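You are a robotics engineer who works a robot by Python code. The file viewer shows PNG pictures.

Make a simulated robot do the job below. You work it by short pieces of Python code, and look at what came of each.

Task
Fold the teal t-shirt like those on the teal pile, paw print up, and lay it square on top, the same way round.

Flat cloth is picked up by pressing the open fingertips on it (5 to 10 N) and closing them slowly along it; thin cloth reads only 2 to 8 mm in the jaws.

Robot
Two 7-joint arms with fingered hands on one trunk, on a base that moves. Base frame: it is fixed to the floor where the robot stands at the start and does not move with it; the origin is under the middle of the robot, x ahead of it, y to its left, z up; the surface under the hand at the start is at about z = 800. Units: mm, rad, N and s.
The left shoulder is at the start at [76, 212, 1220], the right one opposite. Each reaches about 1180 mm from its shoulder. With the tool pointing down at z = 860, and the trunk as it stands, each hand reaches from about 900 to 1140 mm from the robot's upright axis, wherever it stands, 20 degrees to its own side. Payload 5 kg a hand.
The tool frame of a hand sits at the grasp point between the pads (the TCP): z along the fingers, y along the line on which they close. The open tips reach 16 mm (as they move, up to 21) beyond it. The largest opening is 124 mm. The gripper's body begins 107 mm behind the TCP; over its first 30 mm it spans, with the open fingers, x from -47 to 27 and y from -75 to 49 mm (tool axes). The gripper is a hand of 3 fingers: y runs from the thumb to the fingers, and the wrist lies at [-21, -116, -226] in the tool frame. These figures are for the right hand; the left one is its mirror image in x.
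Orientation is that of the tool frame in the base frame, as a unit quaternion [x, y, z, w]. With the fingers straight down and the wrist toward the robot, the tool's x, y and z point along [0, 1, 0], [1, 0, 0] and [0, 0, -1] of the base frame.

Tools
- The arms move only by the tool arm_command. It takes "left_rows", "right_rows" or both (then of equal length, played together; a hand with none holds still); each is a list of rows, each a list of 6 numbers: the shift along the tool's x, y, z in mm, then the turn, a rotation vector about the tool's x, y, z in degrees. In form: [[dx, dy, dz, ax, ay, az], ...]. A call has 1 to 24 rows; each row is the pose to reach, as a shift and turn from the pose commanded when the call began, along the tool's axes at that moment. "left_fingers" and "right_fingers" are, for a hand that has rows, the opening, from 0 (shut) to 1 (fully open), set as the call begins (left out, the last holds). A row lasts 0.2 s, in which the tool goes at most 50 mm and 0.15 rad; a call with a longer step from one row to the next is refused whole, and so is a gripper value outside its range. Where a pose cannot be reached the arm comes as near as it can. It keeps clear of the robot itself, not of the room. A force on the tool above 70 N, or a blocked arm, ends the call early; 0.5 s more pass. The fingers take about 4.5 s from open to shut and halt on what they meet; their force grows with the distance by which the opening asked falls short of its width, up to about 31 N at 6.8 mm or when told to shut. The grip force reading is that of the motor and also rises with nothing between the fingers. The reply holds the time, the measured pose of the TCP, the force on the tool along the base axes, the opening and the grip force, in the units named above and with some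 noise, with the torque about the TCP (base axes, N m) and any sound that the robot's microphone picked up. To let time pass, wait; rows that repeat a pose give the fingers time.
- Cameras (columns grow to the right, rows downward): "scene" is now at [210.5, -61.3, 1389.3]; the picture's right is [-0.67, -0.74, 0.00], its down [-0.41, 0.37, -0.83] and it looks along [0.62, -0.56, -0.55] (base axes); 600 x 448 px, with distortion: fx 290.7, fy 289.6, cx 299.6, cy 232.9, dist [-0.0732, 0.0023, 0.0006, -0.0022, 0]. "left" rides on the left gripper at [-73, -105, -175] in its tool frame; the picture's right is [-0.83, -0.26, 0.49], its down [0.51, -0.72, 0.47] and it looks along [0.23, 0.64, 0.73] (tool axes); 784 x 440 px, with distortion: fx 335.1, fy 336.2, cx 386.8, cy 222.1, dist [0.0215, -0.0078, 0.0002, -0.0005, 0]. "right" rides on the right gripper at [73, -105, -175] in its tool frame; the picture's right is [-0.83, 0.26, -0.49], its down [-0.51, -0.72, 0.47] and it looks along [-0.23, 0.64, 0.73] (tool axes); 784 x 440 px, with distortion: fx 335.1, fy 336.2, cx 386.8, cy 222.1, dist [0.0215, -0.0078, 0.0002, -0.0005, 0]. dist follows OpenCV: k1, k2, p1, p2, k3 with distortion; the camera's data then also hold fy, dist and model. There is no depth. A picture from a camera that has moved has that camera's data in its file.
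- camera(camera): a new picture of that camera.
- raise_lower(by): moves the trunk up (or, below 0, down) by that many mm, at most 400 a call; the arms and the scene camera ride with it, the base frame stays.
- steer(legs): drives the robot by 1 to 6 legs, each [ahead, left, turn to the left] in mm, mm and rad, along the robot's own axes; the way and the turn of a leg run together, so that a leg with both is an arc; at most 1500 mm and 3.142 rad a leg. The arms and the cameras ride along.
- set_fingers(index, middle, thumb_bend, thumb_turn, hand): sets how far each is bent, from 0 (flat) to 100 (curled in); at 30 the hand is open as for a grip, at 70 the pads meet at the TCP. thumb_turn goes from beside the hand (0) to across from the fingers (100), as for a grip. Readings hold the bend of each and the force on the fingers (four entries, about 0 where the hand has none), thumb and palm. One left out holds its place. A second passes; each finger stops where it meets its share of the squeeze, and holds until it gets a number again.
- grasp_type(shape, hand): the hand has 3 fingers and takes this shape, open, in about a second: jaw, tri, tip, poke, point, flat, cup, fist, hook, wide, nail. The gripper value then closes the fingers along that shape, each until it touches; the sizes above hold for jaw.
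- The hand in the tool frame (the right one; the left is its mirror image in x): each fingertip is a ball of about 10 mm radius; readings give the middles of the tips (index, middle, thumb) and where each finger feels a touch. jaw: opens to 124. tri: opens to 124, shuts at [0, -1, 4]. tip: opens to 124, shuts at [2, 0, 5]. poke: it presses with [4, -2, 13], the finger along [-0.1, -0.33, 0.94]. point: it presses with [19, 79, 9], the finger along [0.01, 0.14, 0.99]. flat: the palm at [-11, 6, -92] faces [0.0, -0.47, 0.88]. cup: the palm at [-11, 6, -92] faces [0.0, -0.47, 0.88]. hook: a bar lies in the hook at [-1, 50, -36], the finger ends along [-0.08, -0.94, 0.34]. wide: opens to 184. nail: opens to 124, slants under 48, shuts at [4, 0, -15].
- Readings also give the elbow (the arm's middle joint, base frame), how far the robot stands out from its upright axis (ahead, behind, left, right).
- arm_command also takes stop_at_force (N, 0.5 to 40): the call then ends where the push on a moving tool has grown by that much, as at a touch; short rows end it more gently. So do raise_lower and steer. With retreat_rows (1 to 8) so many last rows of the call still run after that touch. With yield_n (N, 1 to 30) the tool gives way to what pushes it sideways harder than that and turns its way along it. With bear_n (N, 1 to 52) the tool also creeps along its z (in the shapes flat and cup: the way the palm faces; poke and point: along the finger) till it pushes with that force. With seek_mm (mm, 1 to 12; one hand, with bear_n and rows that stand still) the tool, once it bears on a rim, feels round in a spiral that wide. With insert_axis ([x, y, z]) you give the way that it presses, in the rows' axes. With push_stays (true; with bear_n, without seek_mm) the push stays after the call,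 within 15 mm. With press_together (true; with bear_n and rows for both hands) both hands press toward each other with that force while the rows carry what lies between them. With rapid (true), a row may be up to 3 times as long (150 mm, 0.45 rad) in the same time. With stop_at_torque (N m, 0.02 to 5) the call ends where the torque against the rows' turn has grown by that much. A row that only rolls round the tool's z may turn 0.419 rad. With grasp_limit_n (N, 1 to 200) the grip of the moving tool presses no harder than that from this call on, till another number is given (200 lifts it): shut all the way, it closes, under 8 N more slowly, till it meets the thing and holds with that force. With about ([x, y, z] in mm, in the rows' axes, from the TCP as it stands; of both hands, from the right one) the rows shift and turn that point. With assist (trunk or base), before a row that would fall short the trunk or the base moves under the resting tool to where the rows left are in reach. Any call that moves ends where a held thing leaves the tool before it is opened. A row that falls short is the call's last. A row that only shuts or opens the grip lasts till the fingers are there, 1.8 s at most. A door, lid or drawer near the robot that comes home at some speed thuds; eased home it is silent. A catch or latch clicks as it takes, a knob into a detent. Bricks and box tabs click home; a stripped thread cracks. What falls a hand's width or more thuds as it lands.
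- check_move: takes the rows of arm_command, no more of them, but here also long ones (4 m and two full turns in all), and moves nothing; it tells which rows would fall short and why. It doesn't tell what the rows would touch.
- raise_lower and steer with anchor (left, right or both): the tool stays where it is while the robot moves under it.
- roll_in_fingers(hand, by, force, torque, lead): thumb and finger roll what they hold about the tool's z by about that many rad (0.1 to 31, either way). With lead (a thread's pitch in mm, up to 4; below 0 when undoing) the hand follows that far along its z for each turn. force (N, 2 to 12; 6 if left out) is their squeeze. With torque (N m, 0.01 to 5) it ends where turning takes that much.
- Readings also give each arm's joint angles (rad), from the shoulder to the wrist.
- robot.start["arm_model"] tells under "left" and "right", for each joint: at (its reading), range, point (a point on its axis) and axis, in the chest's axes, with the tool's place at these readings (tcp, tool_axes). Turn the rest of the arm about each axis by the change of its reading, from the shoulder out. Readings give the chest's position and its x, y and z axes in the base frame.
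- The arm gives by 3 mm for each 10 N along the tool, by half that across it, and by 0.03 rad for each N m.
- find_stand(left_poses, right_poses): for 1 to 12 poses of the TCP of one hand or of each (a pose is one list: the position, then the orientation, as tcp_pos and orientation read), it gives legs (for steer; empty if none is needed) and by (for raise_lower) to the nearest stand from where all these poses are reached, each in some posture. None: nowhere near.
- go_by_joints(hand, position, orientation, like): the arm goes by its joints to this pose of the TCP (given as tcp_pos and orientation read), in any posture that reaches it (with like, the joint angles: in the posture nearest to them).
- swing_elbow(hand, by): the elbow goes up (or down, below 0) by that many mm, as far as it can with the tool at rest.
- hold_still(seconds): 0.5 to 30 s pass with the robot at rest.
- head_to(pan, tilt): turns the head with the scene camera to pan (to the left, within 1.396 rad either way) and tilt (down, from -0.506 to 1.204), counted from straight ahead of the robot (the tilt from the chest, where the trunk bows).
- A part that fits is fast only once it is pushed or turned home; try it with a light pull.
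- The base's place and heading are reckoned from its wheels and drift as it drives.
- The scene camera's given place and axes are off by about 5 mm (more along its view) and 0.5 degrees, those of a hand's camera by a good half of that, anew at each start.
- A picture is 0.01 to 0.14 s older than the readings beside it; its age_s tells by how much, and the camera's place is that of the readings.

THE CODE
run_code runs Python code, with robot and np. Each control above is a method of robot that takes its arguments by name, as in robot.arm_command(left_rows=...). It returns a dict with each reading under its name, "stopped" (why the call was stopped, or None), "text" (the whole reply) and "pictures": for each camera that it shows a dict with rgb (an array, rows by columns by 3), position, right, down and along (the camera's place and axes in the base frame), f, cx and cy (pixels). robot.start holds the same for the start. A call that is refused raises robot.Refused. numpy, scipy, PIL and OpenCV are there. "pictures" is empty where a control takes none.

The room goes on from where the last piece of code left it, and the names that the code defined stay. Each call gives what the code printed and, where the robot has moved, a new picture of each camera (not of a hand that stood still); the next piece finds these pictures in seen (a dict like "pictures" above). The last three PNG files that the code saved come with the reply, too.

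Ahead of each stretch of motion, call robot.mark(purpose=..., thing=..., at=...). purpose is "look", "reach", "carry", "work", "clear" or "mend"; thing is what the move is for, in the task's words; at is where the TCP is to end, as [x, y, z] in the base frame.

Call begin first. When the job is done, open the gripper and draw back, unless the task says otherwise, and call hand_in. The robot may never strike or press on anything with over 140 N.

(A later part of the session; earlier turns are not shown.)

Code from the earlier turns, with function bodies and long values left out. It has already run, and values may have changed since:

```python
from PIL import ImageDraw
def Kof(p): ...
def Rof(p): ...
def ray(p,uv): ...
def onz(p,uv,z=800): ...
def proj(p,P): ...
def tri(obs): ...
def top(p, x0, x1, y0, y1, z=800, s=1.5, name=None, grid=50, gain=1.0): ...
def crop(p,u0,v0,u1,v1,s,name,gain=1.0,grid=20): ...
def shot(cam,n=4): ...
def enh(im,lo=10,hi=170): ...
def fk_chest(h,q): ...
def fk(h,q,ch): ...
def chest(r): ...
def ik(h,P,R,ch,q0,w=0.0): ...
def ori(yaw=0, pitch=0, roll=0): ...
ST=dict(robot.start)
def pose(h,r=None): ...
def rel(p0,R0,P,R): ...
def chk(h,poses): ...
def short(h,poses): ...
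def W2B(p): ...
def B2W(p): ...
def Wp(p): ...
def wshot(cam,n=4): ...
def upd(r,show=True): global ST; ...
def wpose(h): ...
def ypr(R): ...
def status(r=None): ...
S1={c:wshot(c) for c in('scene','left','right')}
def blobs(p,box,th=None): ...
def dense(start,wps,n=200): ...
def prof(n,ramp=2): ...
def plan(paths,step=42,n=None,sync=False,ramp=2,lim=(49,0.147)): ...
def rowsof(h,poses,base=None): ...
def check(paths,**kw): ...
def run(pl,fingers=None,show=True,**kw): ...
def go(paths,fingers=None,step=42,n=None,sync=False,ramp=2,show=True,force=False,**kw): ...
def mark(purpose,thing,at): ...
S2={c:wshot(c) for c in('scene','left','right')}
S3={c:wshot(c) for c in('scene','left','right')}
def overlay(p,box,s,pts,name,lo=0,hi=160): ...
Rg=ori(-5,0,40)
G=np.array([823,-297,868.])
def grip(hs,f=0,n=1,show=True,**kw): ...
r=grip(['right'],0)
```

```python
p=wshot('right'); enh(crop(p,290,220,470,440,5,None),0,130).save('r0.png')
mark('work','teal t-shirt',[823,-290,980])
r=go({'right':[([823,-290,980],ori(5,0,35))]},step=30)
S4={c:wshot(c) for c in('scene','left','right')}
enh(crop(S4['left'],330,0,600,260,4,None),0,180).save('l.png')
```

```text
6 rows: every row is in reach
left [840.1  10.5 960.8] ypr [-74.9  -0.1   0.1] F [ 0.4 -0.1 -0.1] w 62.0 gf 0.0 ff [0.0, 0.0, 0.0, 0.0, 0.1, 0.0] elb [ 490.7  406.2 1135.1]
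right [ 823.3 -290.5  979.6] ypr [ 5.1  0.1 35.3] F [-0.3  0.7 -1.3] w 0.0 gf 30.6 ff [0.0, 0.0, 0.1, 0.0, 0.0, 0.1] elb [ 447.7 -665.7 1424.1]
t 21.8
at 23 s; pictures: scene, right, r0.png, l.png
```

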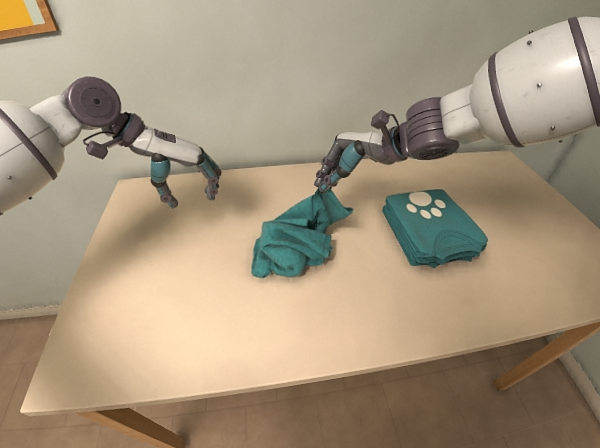

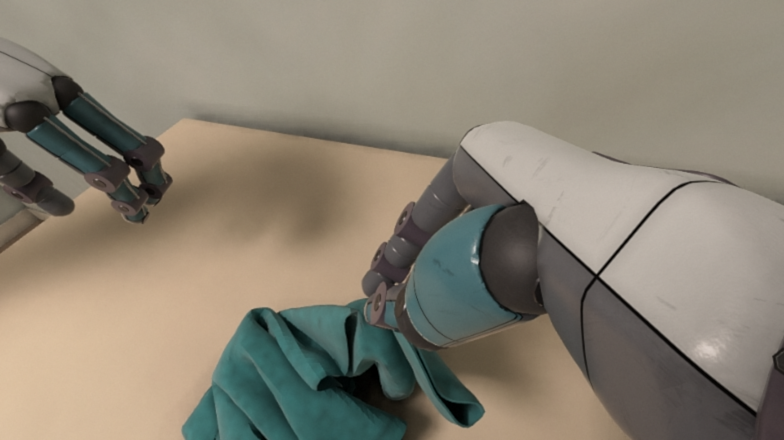

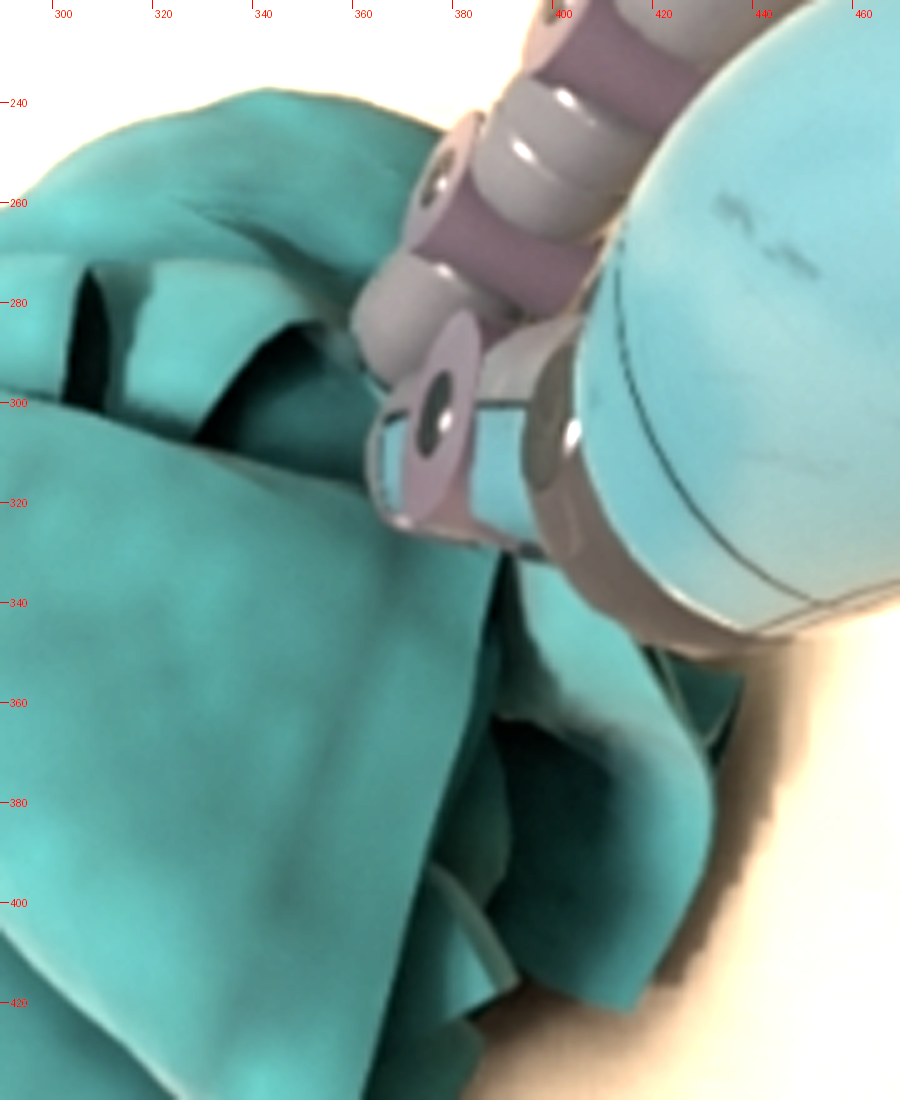

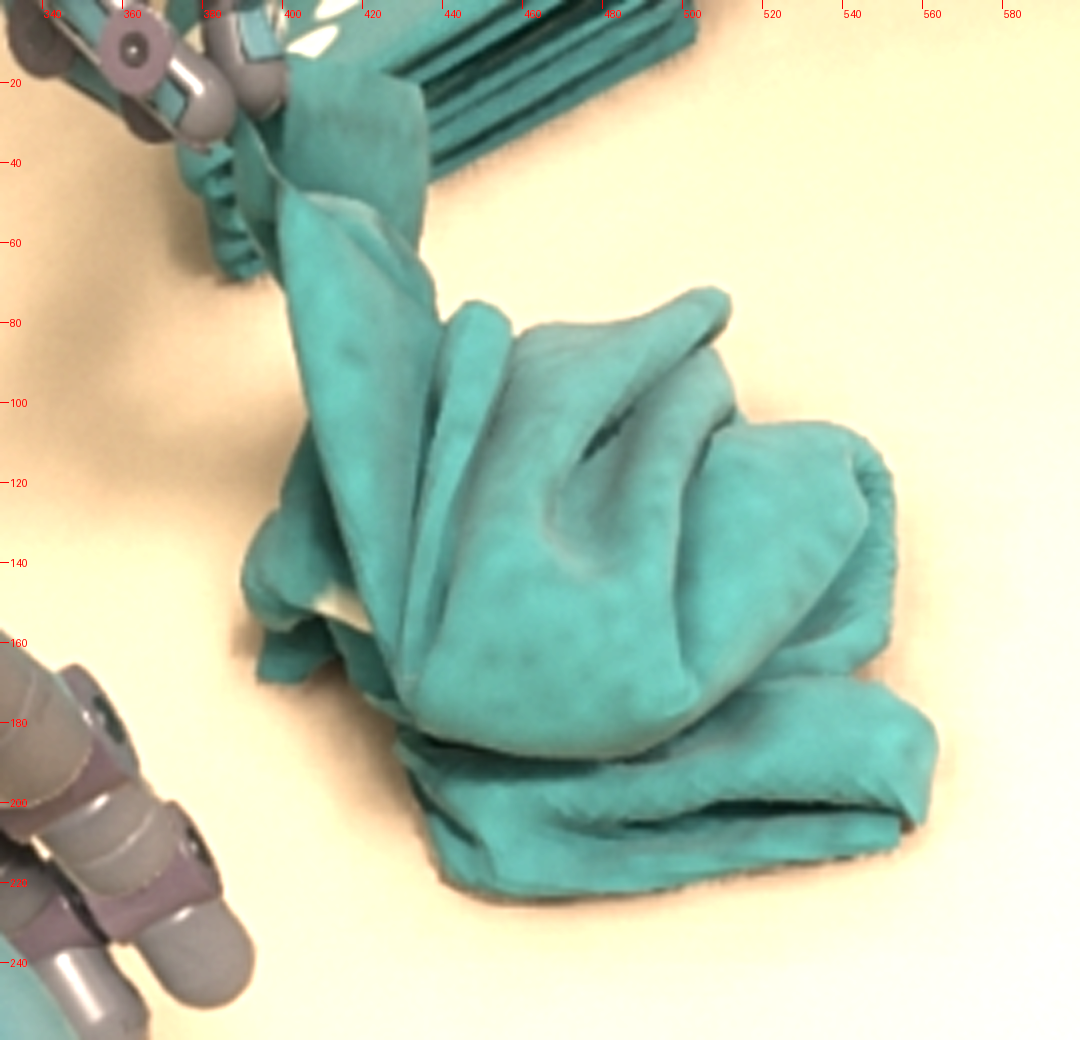

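```python
enh(crop(S4['right'],170,260,510,440,4,None),0,150).save('r.png')
enh(crop(S4['scene'],240,170,370,290,9,None),0,170).save('s.png')
```

```text
at 23 s; pictures: r.png, s.png
```

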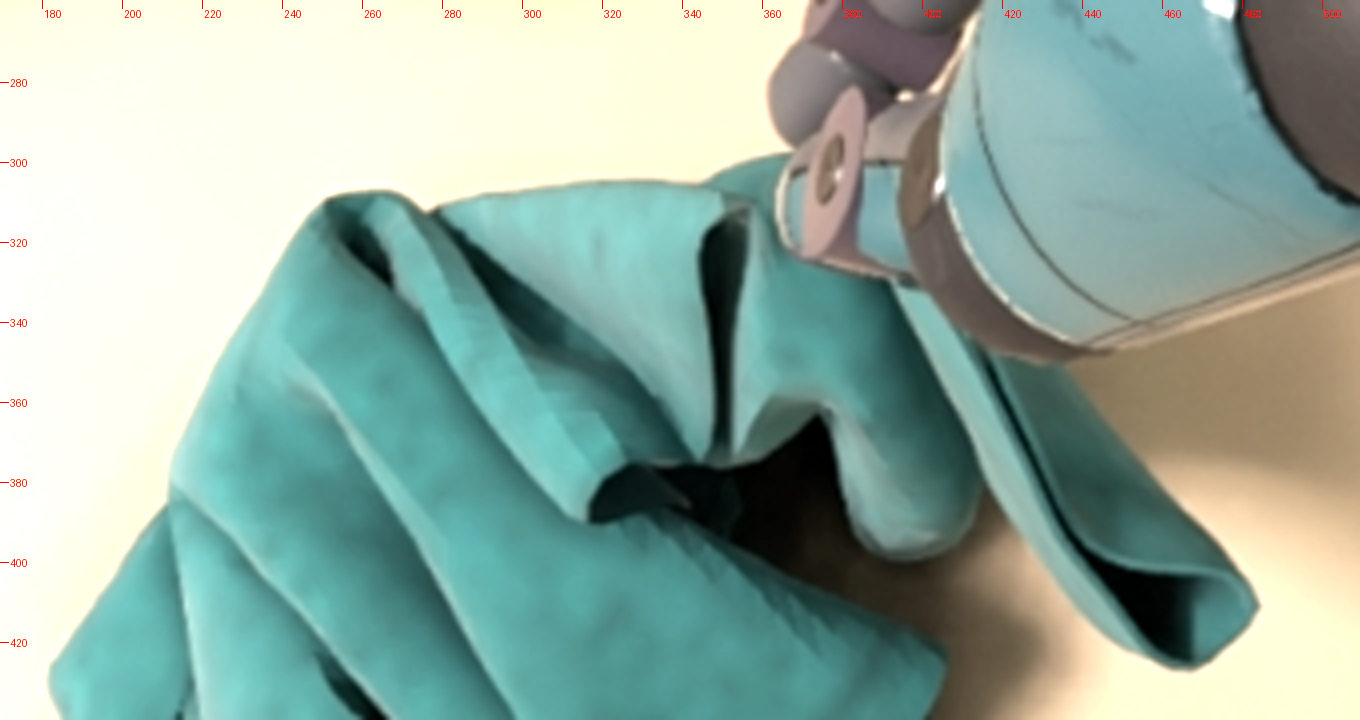

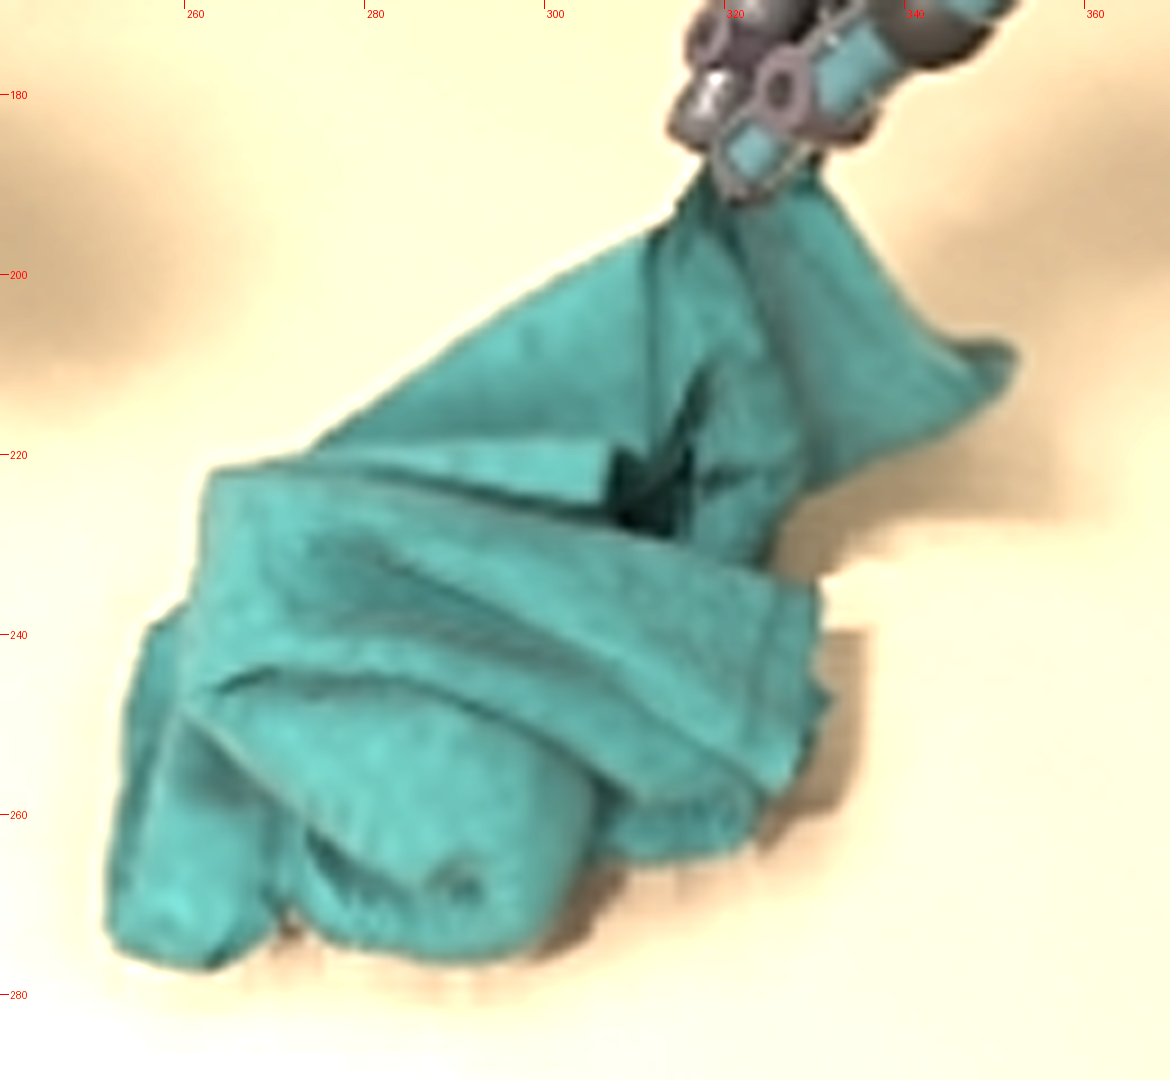

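```python
mark('work','teal t-shirt',[850,-300,1110])
r=go({'right':[([850,-300,1110],ori(15,0,35))]},step=30)
S5={c:wshot(c) for c in('scene','left','right')}
enh(crop(S5['left'],330,0,600,260,4,None),0,180).save('l.png')
enh(crop(S5['scene'],240,110,390,290,6,None),0,170).save('s.png')
```

```text
7 rows: every row is in reach
left [840.3  10.2 960.8] ypr [-74.9  -0.1   0.2] F [ 0.6 -0.1  0.4] w 62.0 gf 0.0 ff [0.0, 0.0, 0.0, 0.0, 0.0, 0.0] elb [ 490.6  407.3 1135.1]
right [ 850.2 -300.  1109.8] ypr [14.8 -0.2 34.8] F [-0.4  1.3 -1.2] w 0.0 gf 30.9 ff [0.1, 0.1, 0.0, 0.0, 0.0, 0.1] elb [ 425.7 -602.  1521. ]
t 25.0
at 26 s; pictures: scene, right, l.png, s.png
```

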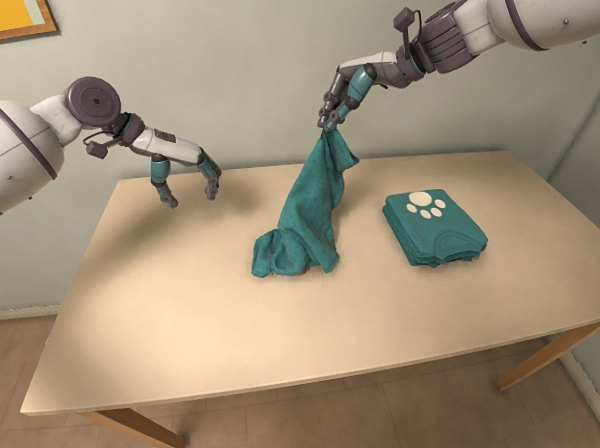

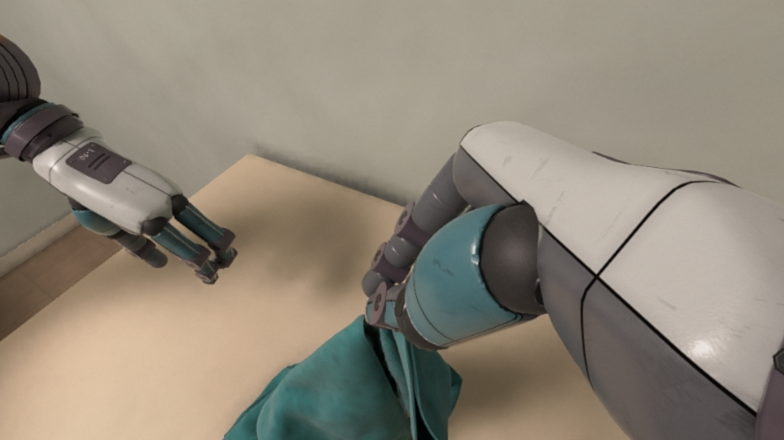

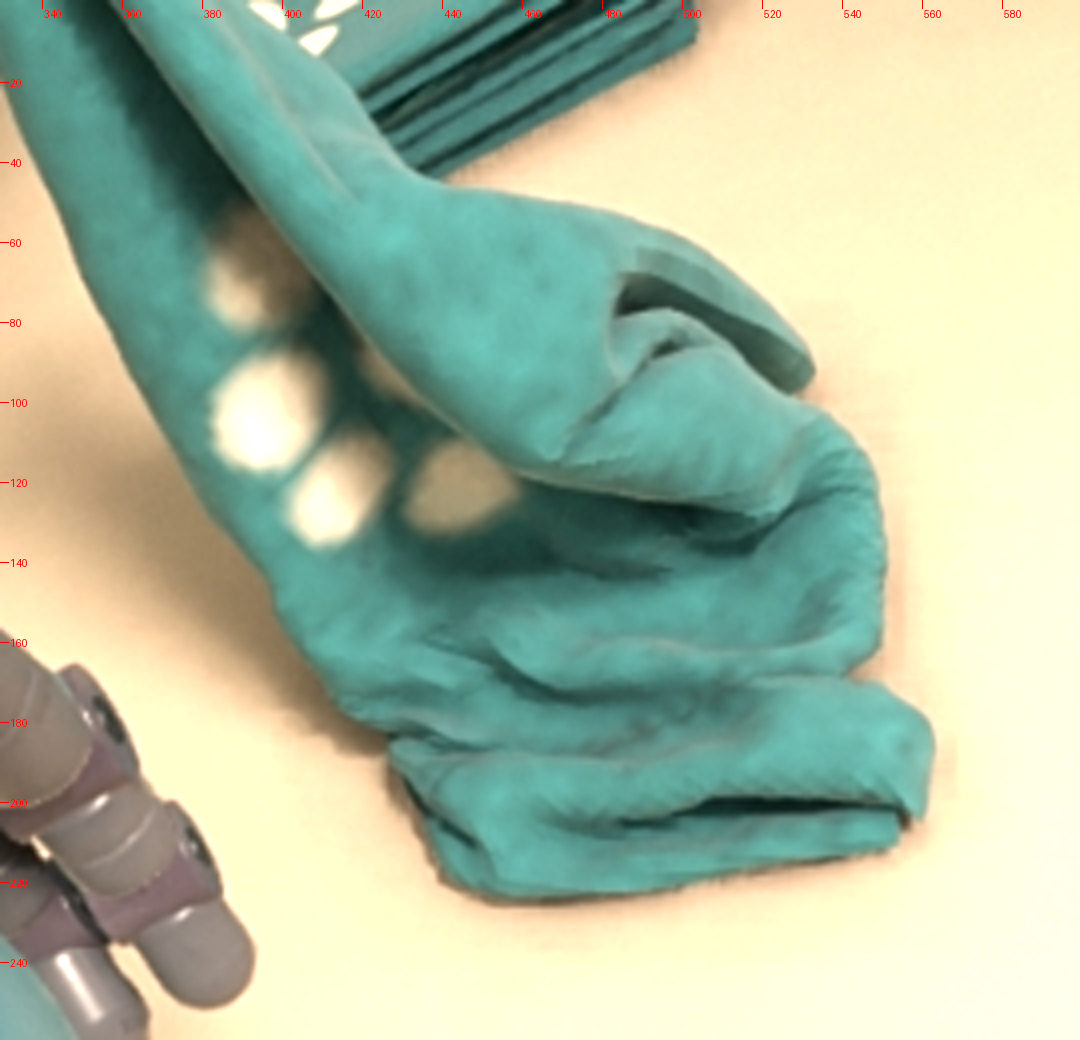

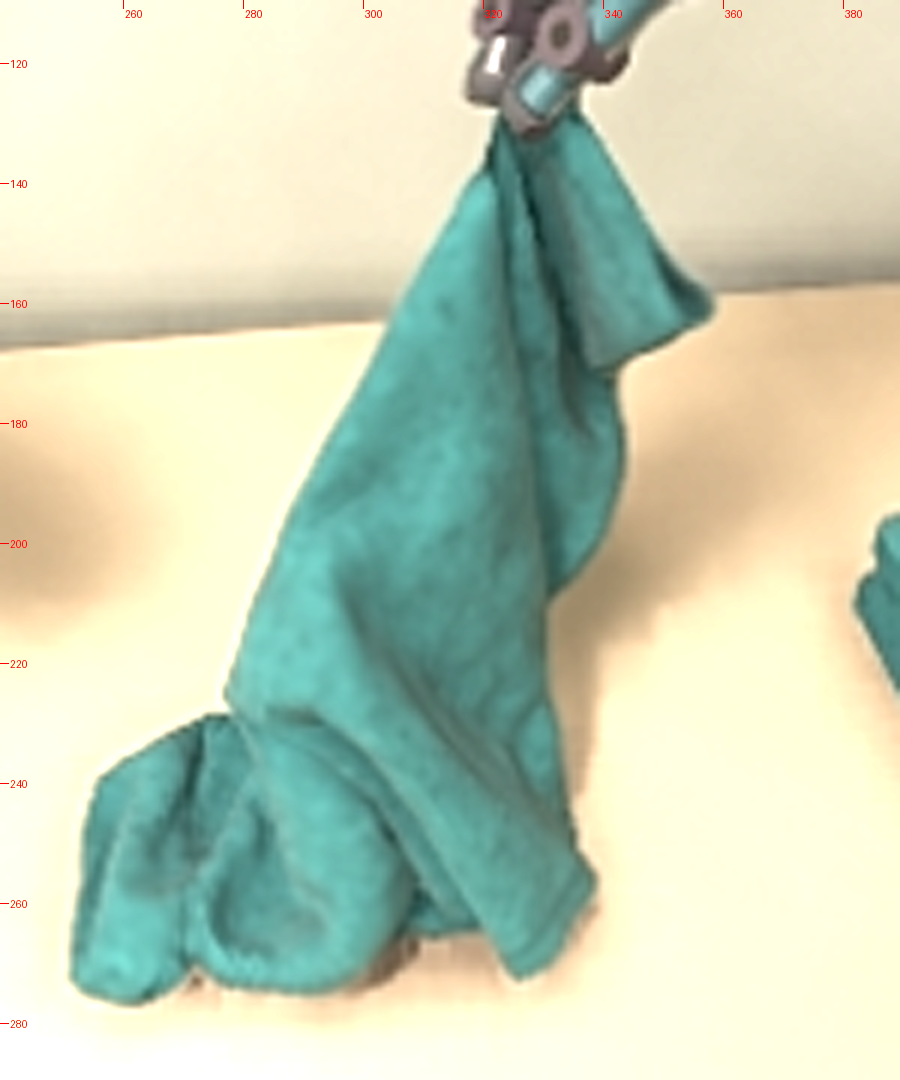

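```python
mark('work','teal t-shirt',[820,-220,1420])
r=go({'right':[([820,-220,1420],ori(25,10,50))]},step=35)
mark('look','teal t-shirt',[820,-220,1420])
r=upd(robot.head_to(pan=0.0,tilt=0.5),False)
S6={c:wshot(c) for c in('scene','left','right')}
enh(crop(S6['scene'],220,0,420,400,3,None),0,170).save('s.png')
```

```text
12 rows: every row is in reach
left [840.5  10.  960.7] ypr [-74.9  -0.1   0.2] F [ 0.3  0.3 -0.4] w 62.0 gf 0.0 ff [0.0, 0.0, 0.0, 0.0, 0.1, 0.0] elb [ 490.6  407.3 1135.1]
right [ 821.  -220.5 1419.8] ypr [25.  10.  50.1] F [-1.   1.3 -2. ] w 0.0 gf 30.6 ff [0.0, 0.1, 0.0, 0.0, 0.0, 0.0] elb [ 362.9 -599.9 1569.9]
t 29.1
at 37 s; pictures: scene, right, s.png
```

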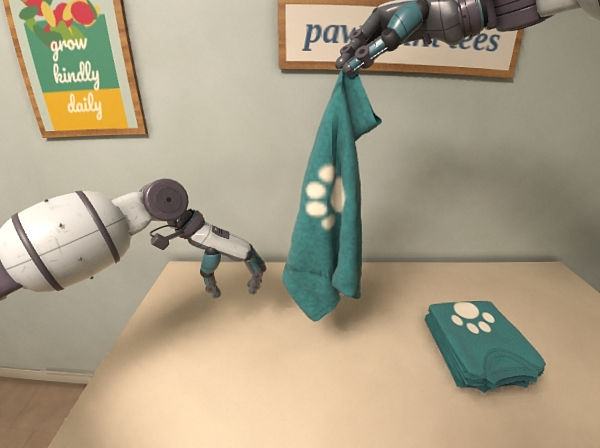

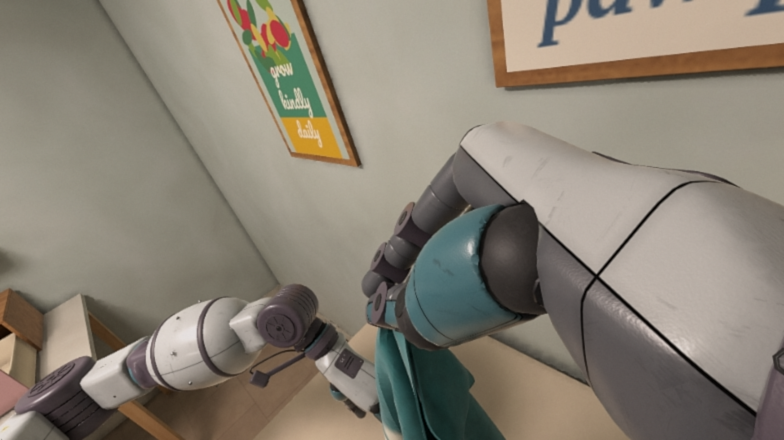

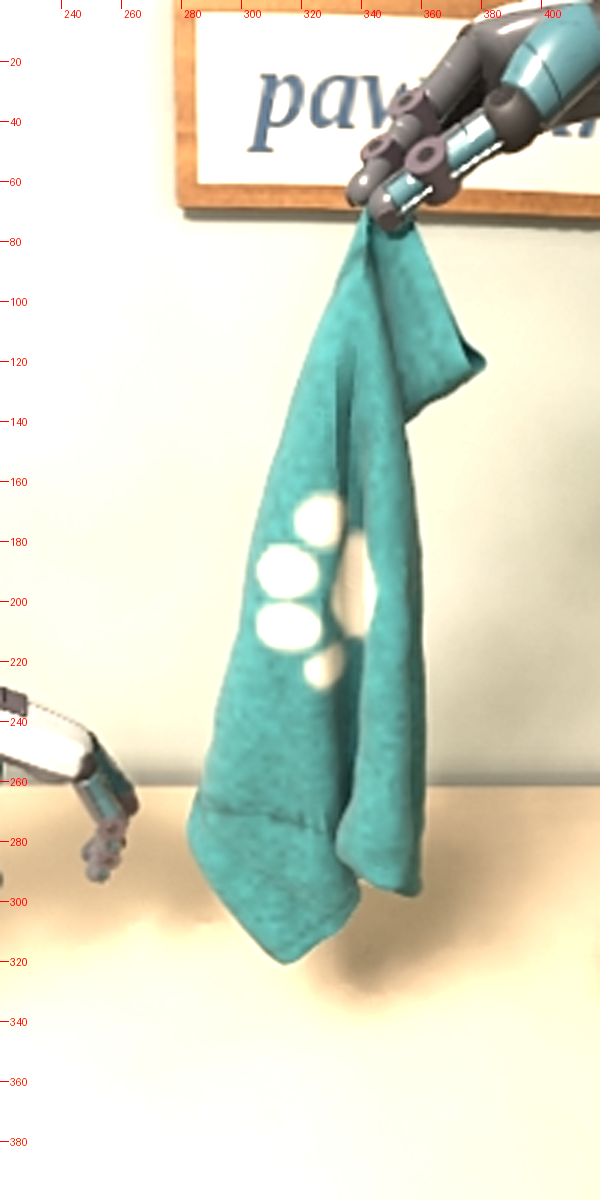

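```python
enh(crop(S6['left'],180,0,560,200,3,None),0,170).save('l.png')
enh(crop(S6['right'],340,280,540,440,5,None),0,170).save('r.png')
sc=S6['scene']
def onu(p,uv,u):
    o,d=ray(p,uv); return o+d*(u-o[0])/d[0]
for uv in [(348,72),(381,120),(354,140),(315,320),(283,277),(338,298),(359,297),(338,195)]: print(uv,onu(sc,uv,820))
print(ST['right_joint angles'],ST["right joints allow a turn about the tool's z of"])
```

```text
(348, 72) [ 820.  -211.  1408.3]
(381, 120) [ 820.  -270.9 1336.8]
(354, 140) [ 820.  -228.3 1303.4]
(315, 320) [ 820.  -172.3  885.2]
(283, 277) [ 820.   -99.6 1013.6]
(338, 298) [ 820.  -222.7  953.8]
(359, 297) [ 820.  -270.4  956.4]
(338, 195) [ 820.  -206.7 1202.9]
[0.038, 2.552, 0.49, 1.573, 0.426, 0.77, 2.742] [0.175, -1.571]
at 37 s; pictures: l.png, r.png
```

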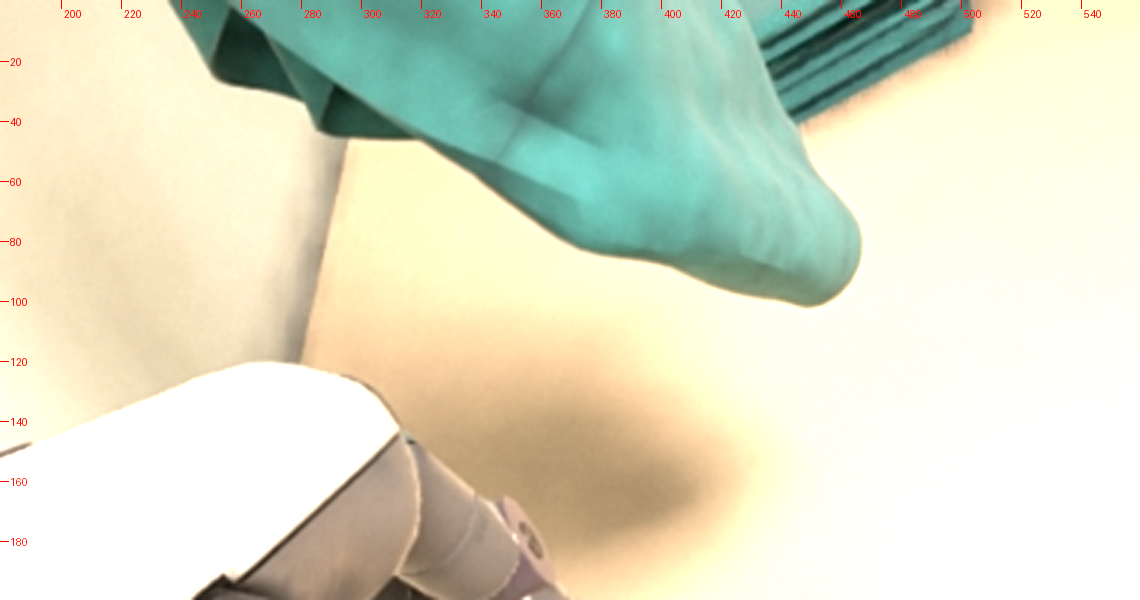

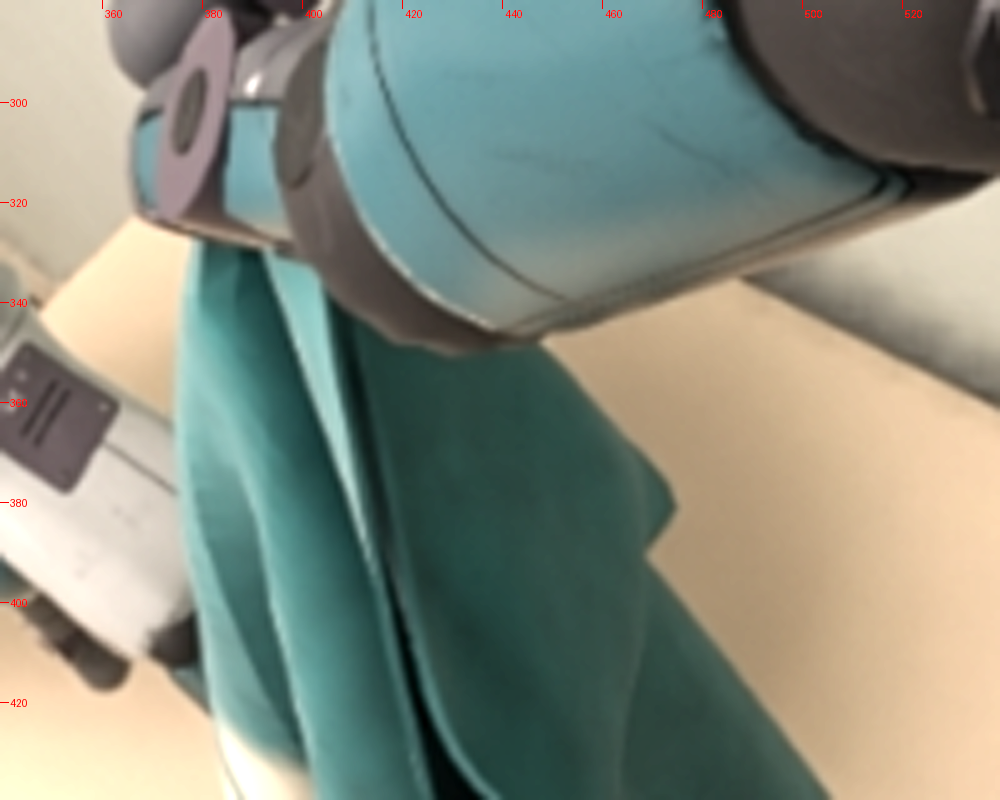

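```python
def epi(pa,uv,pb,ds=(300,400,500,600,700,800,900)):
    o,d=ray(pa,uv); return [(tuple((o+d*t).round()),tuple(proj(pb,o+d*t)[0].round())) for t in ds]
def pe(pa,uv,pb,ds):
    o,d=ray(pa,uv)
    print(uv,' | '.join('%s->%s'%((o+d*t).round(),proj(pb,o+d*t)[0].round()) for t in ds))
for uv in [(455,100),(372,82),(347,52),(286,44),(251,25)]:
    pe(S6['left'],uv,S6['scene'],(250,300,350,400,450))
print(tri([(S6['scene'],(381,120)),(S6['right'],(445,455))]))
enh(crop(S6['scene'],260,230,380,340,9,None),0,170).save('s.png')
```

```text
(455, 100) [ 767. -104.  982.]->[285. 305.] | [ 771. -144.  951.]->[303. 314.] | [ 776. -183.  920.]->[321. 323.] | [ 781. -222.  890.]->[338. 331.] | [ 786. -261.  859.]->[353. 338.]
(372, 82) [ 812. -117. 1016.]->[291. 278.] | [ 826. -158.  992.]->[310. 283.] | [ 840. -200.  968.]->[328. 287.] | [ 855. -242.  944.]->[344. 291.] | [ 869. -283.  921.]->[359. 295.]
(347, 52) [ 818. -126. 1038.]->[295. 269.] | [ 833. -169. 1018.]->[315. 272.] | [ 848. -213.  999.]->[334. 275.] | [ 864. -256.  979.]->[351. 277.] | [ 879. -300.  960.]->[367. 280.]
(286, 44) [ 847. -123. 1063.]->[294. 251.] | [ 868. -166. 1048.]->[313. 252.] | [ 889. -209. 1034.]->[331. 252.] | [ 910. -252. 1019.]->[348. 252.] | [ 932. -295. 1005.]->[363. 253.]
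(251, 25) [ 857. -124. 1081.]->[294. 241.] | [ 880. -167. 1071.]->[314. 240.] | [ 903. -210. 1060.]->[331. 239.] | [ 927. -253. 1049.]->[348. 238.] | [ 950. -296. 1039.]->[363. 238.]
(array([ 787.5, -266.3, 1338.9]), [4.368311147615381, 4.368311147615367])
at 37 s; pictures: s.png
```

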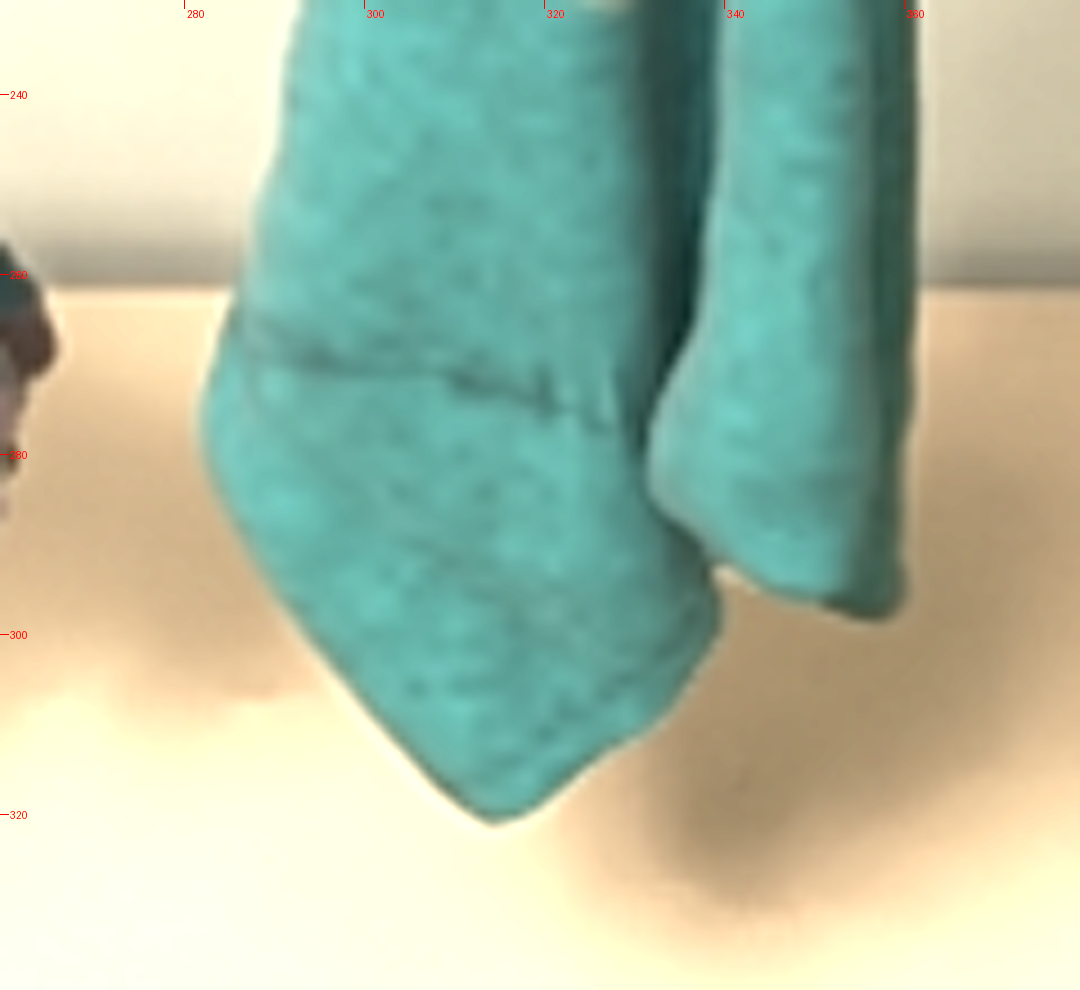

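```python
pa={'right':[([810,-330,1370],ori(5,5,45)),([800,-345,1290],ori(-10,0,40)),([800,-250,1180],ori(-10,0,35)),([800,-50,1000],ori(-5,0,28)),([800,150,850],ori(0,0,20))],
    'left':[([820,200,1020],ori(-75)),([800,380,1080],ori(-75)),([800,381,1080],ori(-75)),([800,382,1080],ori(-75)),([800,383,1080],ori(-75))]}
check(pa,step=36,sync=True)
pl=plan(pa,step=36,sync=True)
for a,b in zip(pl['right'],pl['left']): print(a[0],b[0])
```

```text
32 rows: right hand would fall short: row 8, 9, 10, 11, 12, 13, 14, 19, 20, 21, 22, 23, 24 (row 8: joint 2, 7 at its end (1 is at the shoulder); short by 6.0 mm and 0.035 rad; another posture of the arm reaches the last pose; with assist the robot looks for a place from which the rows are in reach)
[ 820.2 -229.6 1417.7] [839.2  21.4 964.1]
[ 818.9 -247.5 1413.4] [836.8  43.7 970.9]
[ 817.  -272.7 1405.8] [833.3  77.1 981.2]
[ 815.1 -294.7 1397.2] [829.7 110.5 991.6]
[ 813.2 -312.6 1387.7] [ 826.1  143.9 1002.1]
[ 811.3 -325.1 1377.4] [ 822.5  177.2 1012.7]
[ 809.4 -331.5 1366.5] [ 818.8  211.1 1023.6]
[ 807.1 -335.9 1354.5] [ 814.3  251.7 1037. ]
[ 804.7 -339.5 1341.2] [ 809.4  295.5 1051.6]
[ 802.4 -342.4 1326.5] [ 804.9  335.9 1065.2]
[ 800.7 -344.2 1310.2] [ 801.5  366.2 1075.4]
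[ 800.  -345.  1292.1] [ 800.   379.8 1080. ]
[ 800.  -337.3 1270.1] [ 800.   380.3 1080. ]
[ 800.  -314.9 1243.1] [ 800.   380.6 1080. ]
[ 800.  -285.3 1214.1] [ 800.   380.8 1080. ]
[ 800.  -256.1 1186.2] [ 800.  381. 1080.]
[ 800.  -231.4 1161.1] [ 800.   381.1 1080. ]
[ 800.  -206.2 1136.5] [ 800.   381.3 1080. ]
[ 800.  -180.6 1112.5] [ 800.   381.4 1080. ]
[ 800.  -154.4 1088.8] [ 800.   381.5 1080. ]
[ 800.  -127.9 1065.5] [ 800.   381.6 1080. ]
[ 800.  -101.1 1042.6] [ 800.   381.8 1080. ]
[ 800.   -74.2 1019.9] [ 800.   381.9 1080. ]
[800.  -47.1 997.6] [ 800.  382. 1080.]
[800.  -19.8 975.5] [ 800.   382.2 1080. ]
[800.    7.8 953.8] [ 800.   382.3 1080. ]
[800.   35.7 932.4] [ 800.   382.4 1080. ]
[800.   63.9 911.3] [ 800.   382.6 1080. ]
[800.   92.3 890.5] [ 800.   382.7 1080. ]
[800.  121.  870.1] [ 800.   382.9 1080. ]
[800.  140.3 856.7] [ 800.  383. 1080.]
[800. 150. 850.] [ 800.  383. 1080.]
at 37 s; pictures: scene
```

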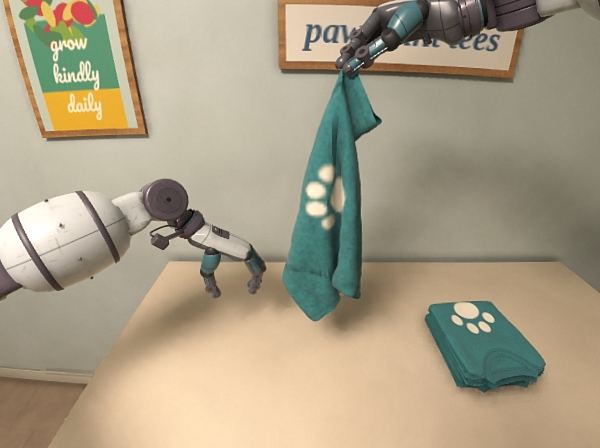

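```python
for (y,pt,ro) in [(-10,10,15),(-5,20,10),(0,10,20),(-15,15,5)]:
    pa={'right':[([810,-330,1370],ori(8,pt,30)),([800,-345,1290],ori(y,pt,ro)),([800,-250,1180],ori(y,pt,ro)),([800,-50,1000],ori(5,pt/2,ro)),([800,150,850],ori(20,0,10))]}
    print(y,pt,ro); check(pa,step=36)
for h in ('left','right'):
    print(h,fk_chest(h,[1.8,0.8,-1.2,1.6,1.7,-1.1,-0.6])[0])
print(fk_chest('right',[1.8,0.8,1.2,1.6,-1.7,-1.1,0.6])[0],fk_chest('right',[1.8,0.8,1.2,1.6,-1.7,1.1,0.6])[0])
```

```text
-10 10 15
30 rows: right hand would fall short: row 5, 6, 7, 8, 9, 10, 11, 12, 13, 14, 15, 16, 17, 18, 19, 20, 21, 22, 23, 24 (row 5: joint 2, 7 at its end (1 is at the shoulder); short by 5.0 mm and 0.052 rad; another posture of the arm reaches the last pose; with assist the robot looks for a place from which the rows are in reach)
-5 20 10
30 rows: right hand would fall short: row 7, 8, 9, 10, 11, 12, 13, 14, 15, 18, 19, 20, 21, 22, 23, 24 (row 7: joint 2, 7 at its end (1 is at the shoulder); short by 36.0 mm and 0.209 rad; another posture of the arm reaches the last pose; with assist the robot looks for a place from which the rows are in reach)
0 10 20
28 rows: right hand would fall short: row 5, 6, 7, 8, 9, 10, 11, 12, 13, 14, 15, 16, 17, 18, 19, 20, 21, 22, 23, 24 (row 5: joint 2, 7 at its end (1 is at the shoulder); short by 7.0 mm and 0.052 rad; another posture of the arm reaches the last pose; with assist the robot looks for a place from which the rows are in reach)
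-15 15 5
32 rows: right hand would fall short: row 6, 7, 8, 9, 10, 11, 12, 13, 14, 15, 16, 17, 18, 19, 20, 21, 22, 23, 24 (row 6: joint 2, 7 at its end (1 is at the shoulder); short by 16.0 mm and 0.175 rad; another posture of the arm reaches the last pose; with assist the robot looks for a place from which the rows are in reach)
left [766.9 134.8 145.7]
right [ 766.9 -134.7  145.6]
[  -62.4 -1008.1   -33.5] [ -38.3 -965.4  411.1]
at 37 s; pictures: scene
```

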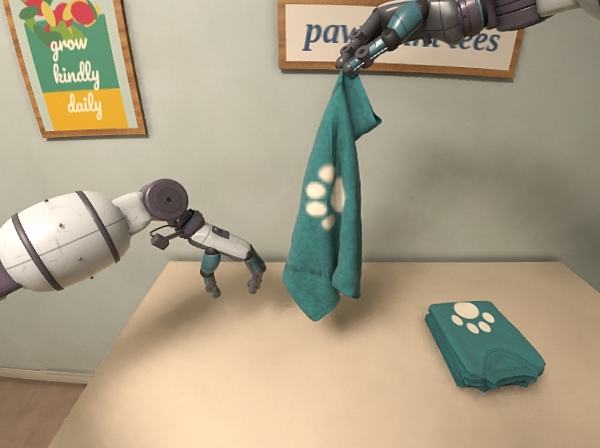

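```python
for (y,pt,ro,ye,re_) in [(-5,0,55,25,35),(0,0,55,35,30),(-10,-5,55,20,40),(0,-10,50,30,30)]:
    pa={'right':[([810,-330,1370],ori(8,pt,55)),([800,-345,1290],ori(y,pt,ro)),([800,-250,1180],ori(y,pt,ro)),([800,-50,1000],ori((y+ye)/2,pt/2,(ro+re_)/2)),([800,150,850],ori(ye,0,re_))]}
    print(y,pt,ro,ye,re_); check(pa,step=36)
```

```text
-5 0 55 25 35
27 rows: right hand would fall short: row 20, 21, 22, 23, 24 (row 20: joint 1, 2 at its end (1 is at the shoulder); short by 28.0 mm and 0.035 rad; another posture of the arm reaches the last pose; with assist the robot looks for a place from which the rows are in reach)
0 0 55 35 30
27 rows: right hand would fall short: row 20, 21, 22, 23, 24 (row 20: joint 1, 2 at its end (1 is at the shoulder); short by 36.0 mm and 0.052 rad; another posture of the arm reaches the last pose; with assist the robot looks for a place from which the rows are in reach)
-10 -5 55 20 40
28 rows: right hand would fall short: row 20, 21, 22, 23, 24 (row 20: joint 1, 2 at its end (1 is at the shoulder); short by 23.0 mm and 0.017 rad; another posture of the arm reaches the last pose; with assist the robot looks for a place from which the rows are in reach)
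0 -10 50 30 30
28 rows: right hand would fall short: row 5, 15, 16, 17, 18, 19, 20, 21, 22, 23, 24 (row 5: joint 2, 7 at its end (1 is at the shoulder); short by 23.0 mm and 0.087 rad; another posture of the arm reaches the last pose; with assist the robot looks for a place from which the rows are in reach)
at 37 s; pictures: scene
```

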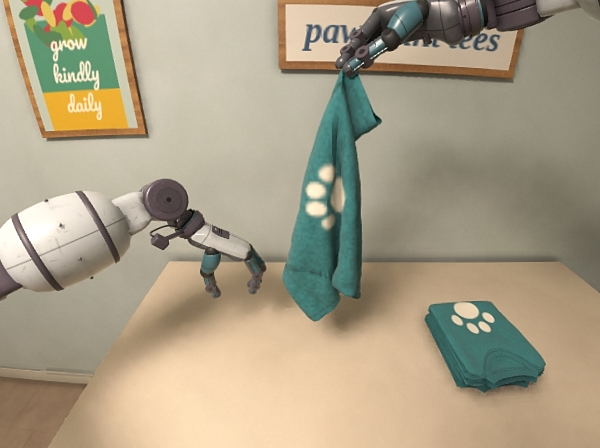

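```python
sh=np.array([0,-140,0])
for (y,pt,ro,ye,re_) in [(-5,0,55,15,35),(-10,0,50,10,30)]:
    pa={'right':[(np.array([820,-220,1420])+sh,ori(25,10,50)),(np.array([810,-330,1370])+sh,ori(8,pt,55)),(np.array([800,-360,1290])+sh,ori(y,pt,ro)),(np.array([800,-270,1180])+sh,ori(y,pt,ro)),(np.array([800,-80,1000])+sh,ori((y+ye)/2,pt/2,(ro+re_)/2)),(np.array([800,115,850])+sh,ori(ye,0,re_))]}
    print(y,pt,ro,ye,re_); check(pa,step=36)
```

```text
-5 0 55 15 35
30 rows: every row is in reach
-10 0 50 10 30
31 rows: right hand would fall short: row 24 (row 24: joint 1, 2 at its end (1 is at the shoulder); short by 9.0 mm and 0.017 rad; another posture of the arm reaches the last pose; with assist the robot looks for a place from which the rows are in reach)
at 37 s; pictures: scene
```

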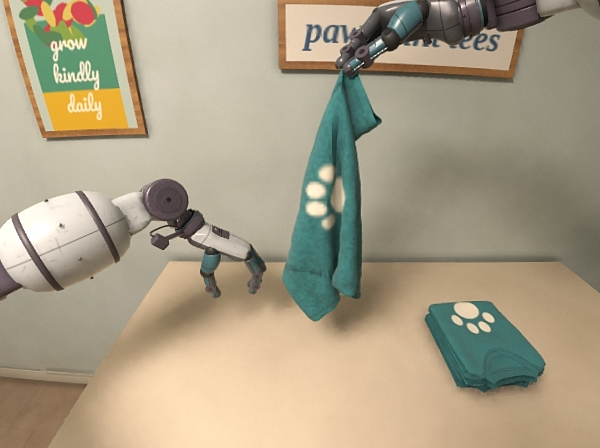

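```python
mark('carry','teal t-shirt',[820,-220,1420])
r=upd(robot.steer(legs=[[0,140,0]],anchor='right'))
pa={'right':[([810,-330,1370],ori(8,0,55)),([800,-360,1290],ori(-5,0,55)),([800,-270,1180],ori(-5,0,55)),([800,-80,1000],ori(5,0,45)),([800,110,850],ori(15,0,35))],
    'left':[([830,260,1010],ori(-70)),([820,320,1050],ori(-65)),([815,340,1060],ori(-62)),([810,360,1070],ori(-60)),([810,370,1075],ori(-60))]}
mark('work','teal t-shirt',[800,110,850])
r=go(pa,step=34,sync=True)
mark('look','teal t-shirt',[800,110,850])
r=upd(robot.head_to(pan=-0.1,tilt=0.85),False)
S7={c:wshot(c) for c in('scene','left','right')}
top(S7['scene'],450,1200,-600,350,s=1.3,name='t.png',grid=100)
```

```text
left [841.4 146.6 960.7] ypr [-75.   -0.1   0.2] F [ 0.1  0.5 -0.1] w 62.0 gf 0.0 ff [0.0, 0.0, 0.0, 0.1, 0.0, 0.1] elb [ 492.9  543.9 1135. ]
right [ 820.5 -224.  1419.9] ypr [24.8  9.9 50.2] F [-1.1  1.3 -2.2] w 0.0 gf 30.6 ff [0.0, 0.0, 0.0, 0.0, 0.0, 0.0] elb [ 337.1 -515.7 1540. ]
t 40.4
28 rows: every row is in reach
left [ 810.5  370.1 1074.6] ypr [-60.   -0.1  -0.1] F [ 0.  -0.1 -0.1] w 62.0 gf 0.0 ff [0.0, 0.0, 0.1, 0.1, 0.0, 0.0] elb [ 372.5  640.3 1191.7]
right [800.1 110.4 850.1] ypr [14.9 -0.1 35.1] F [-0.5  0.4 -0.9] w 0.0 gf 30.6 ff [0.0, 0.0, 0.0, 0.0, 0.1, 0.1] elb [ 568.7 -445.  1178.2]
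t 48.0
at 49 s; pictures: scene, right, left, t.png
```

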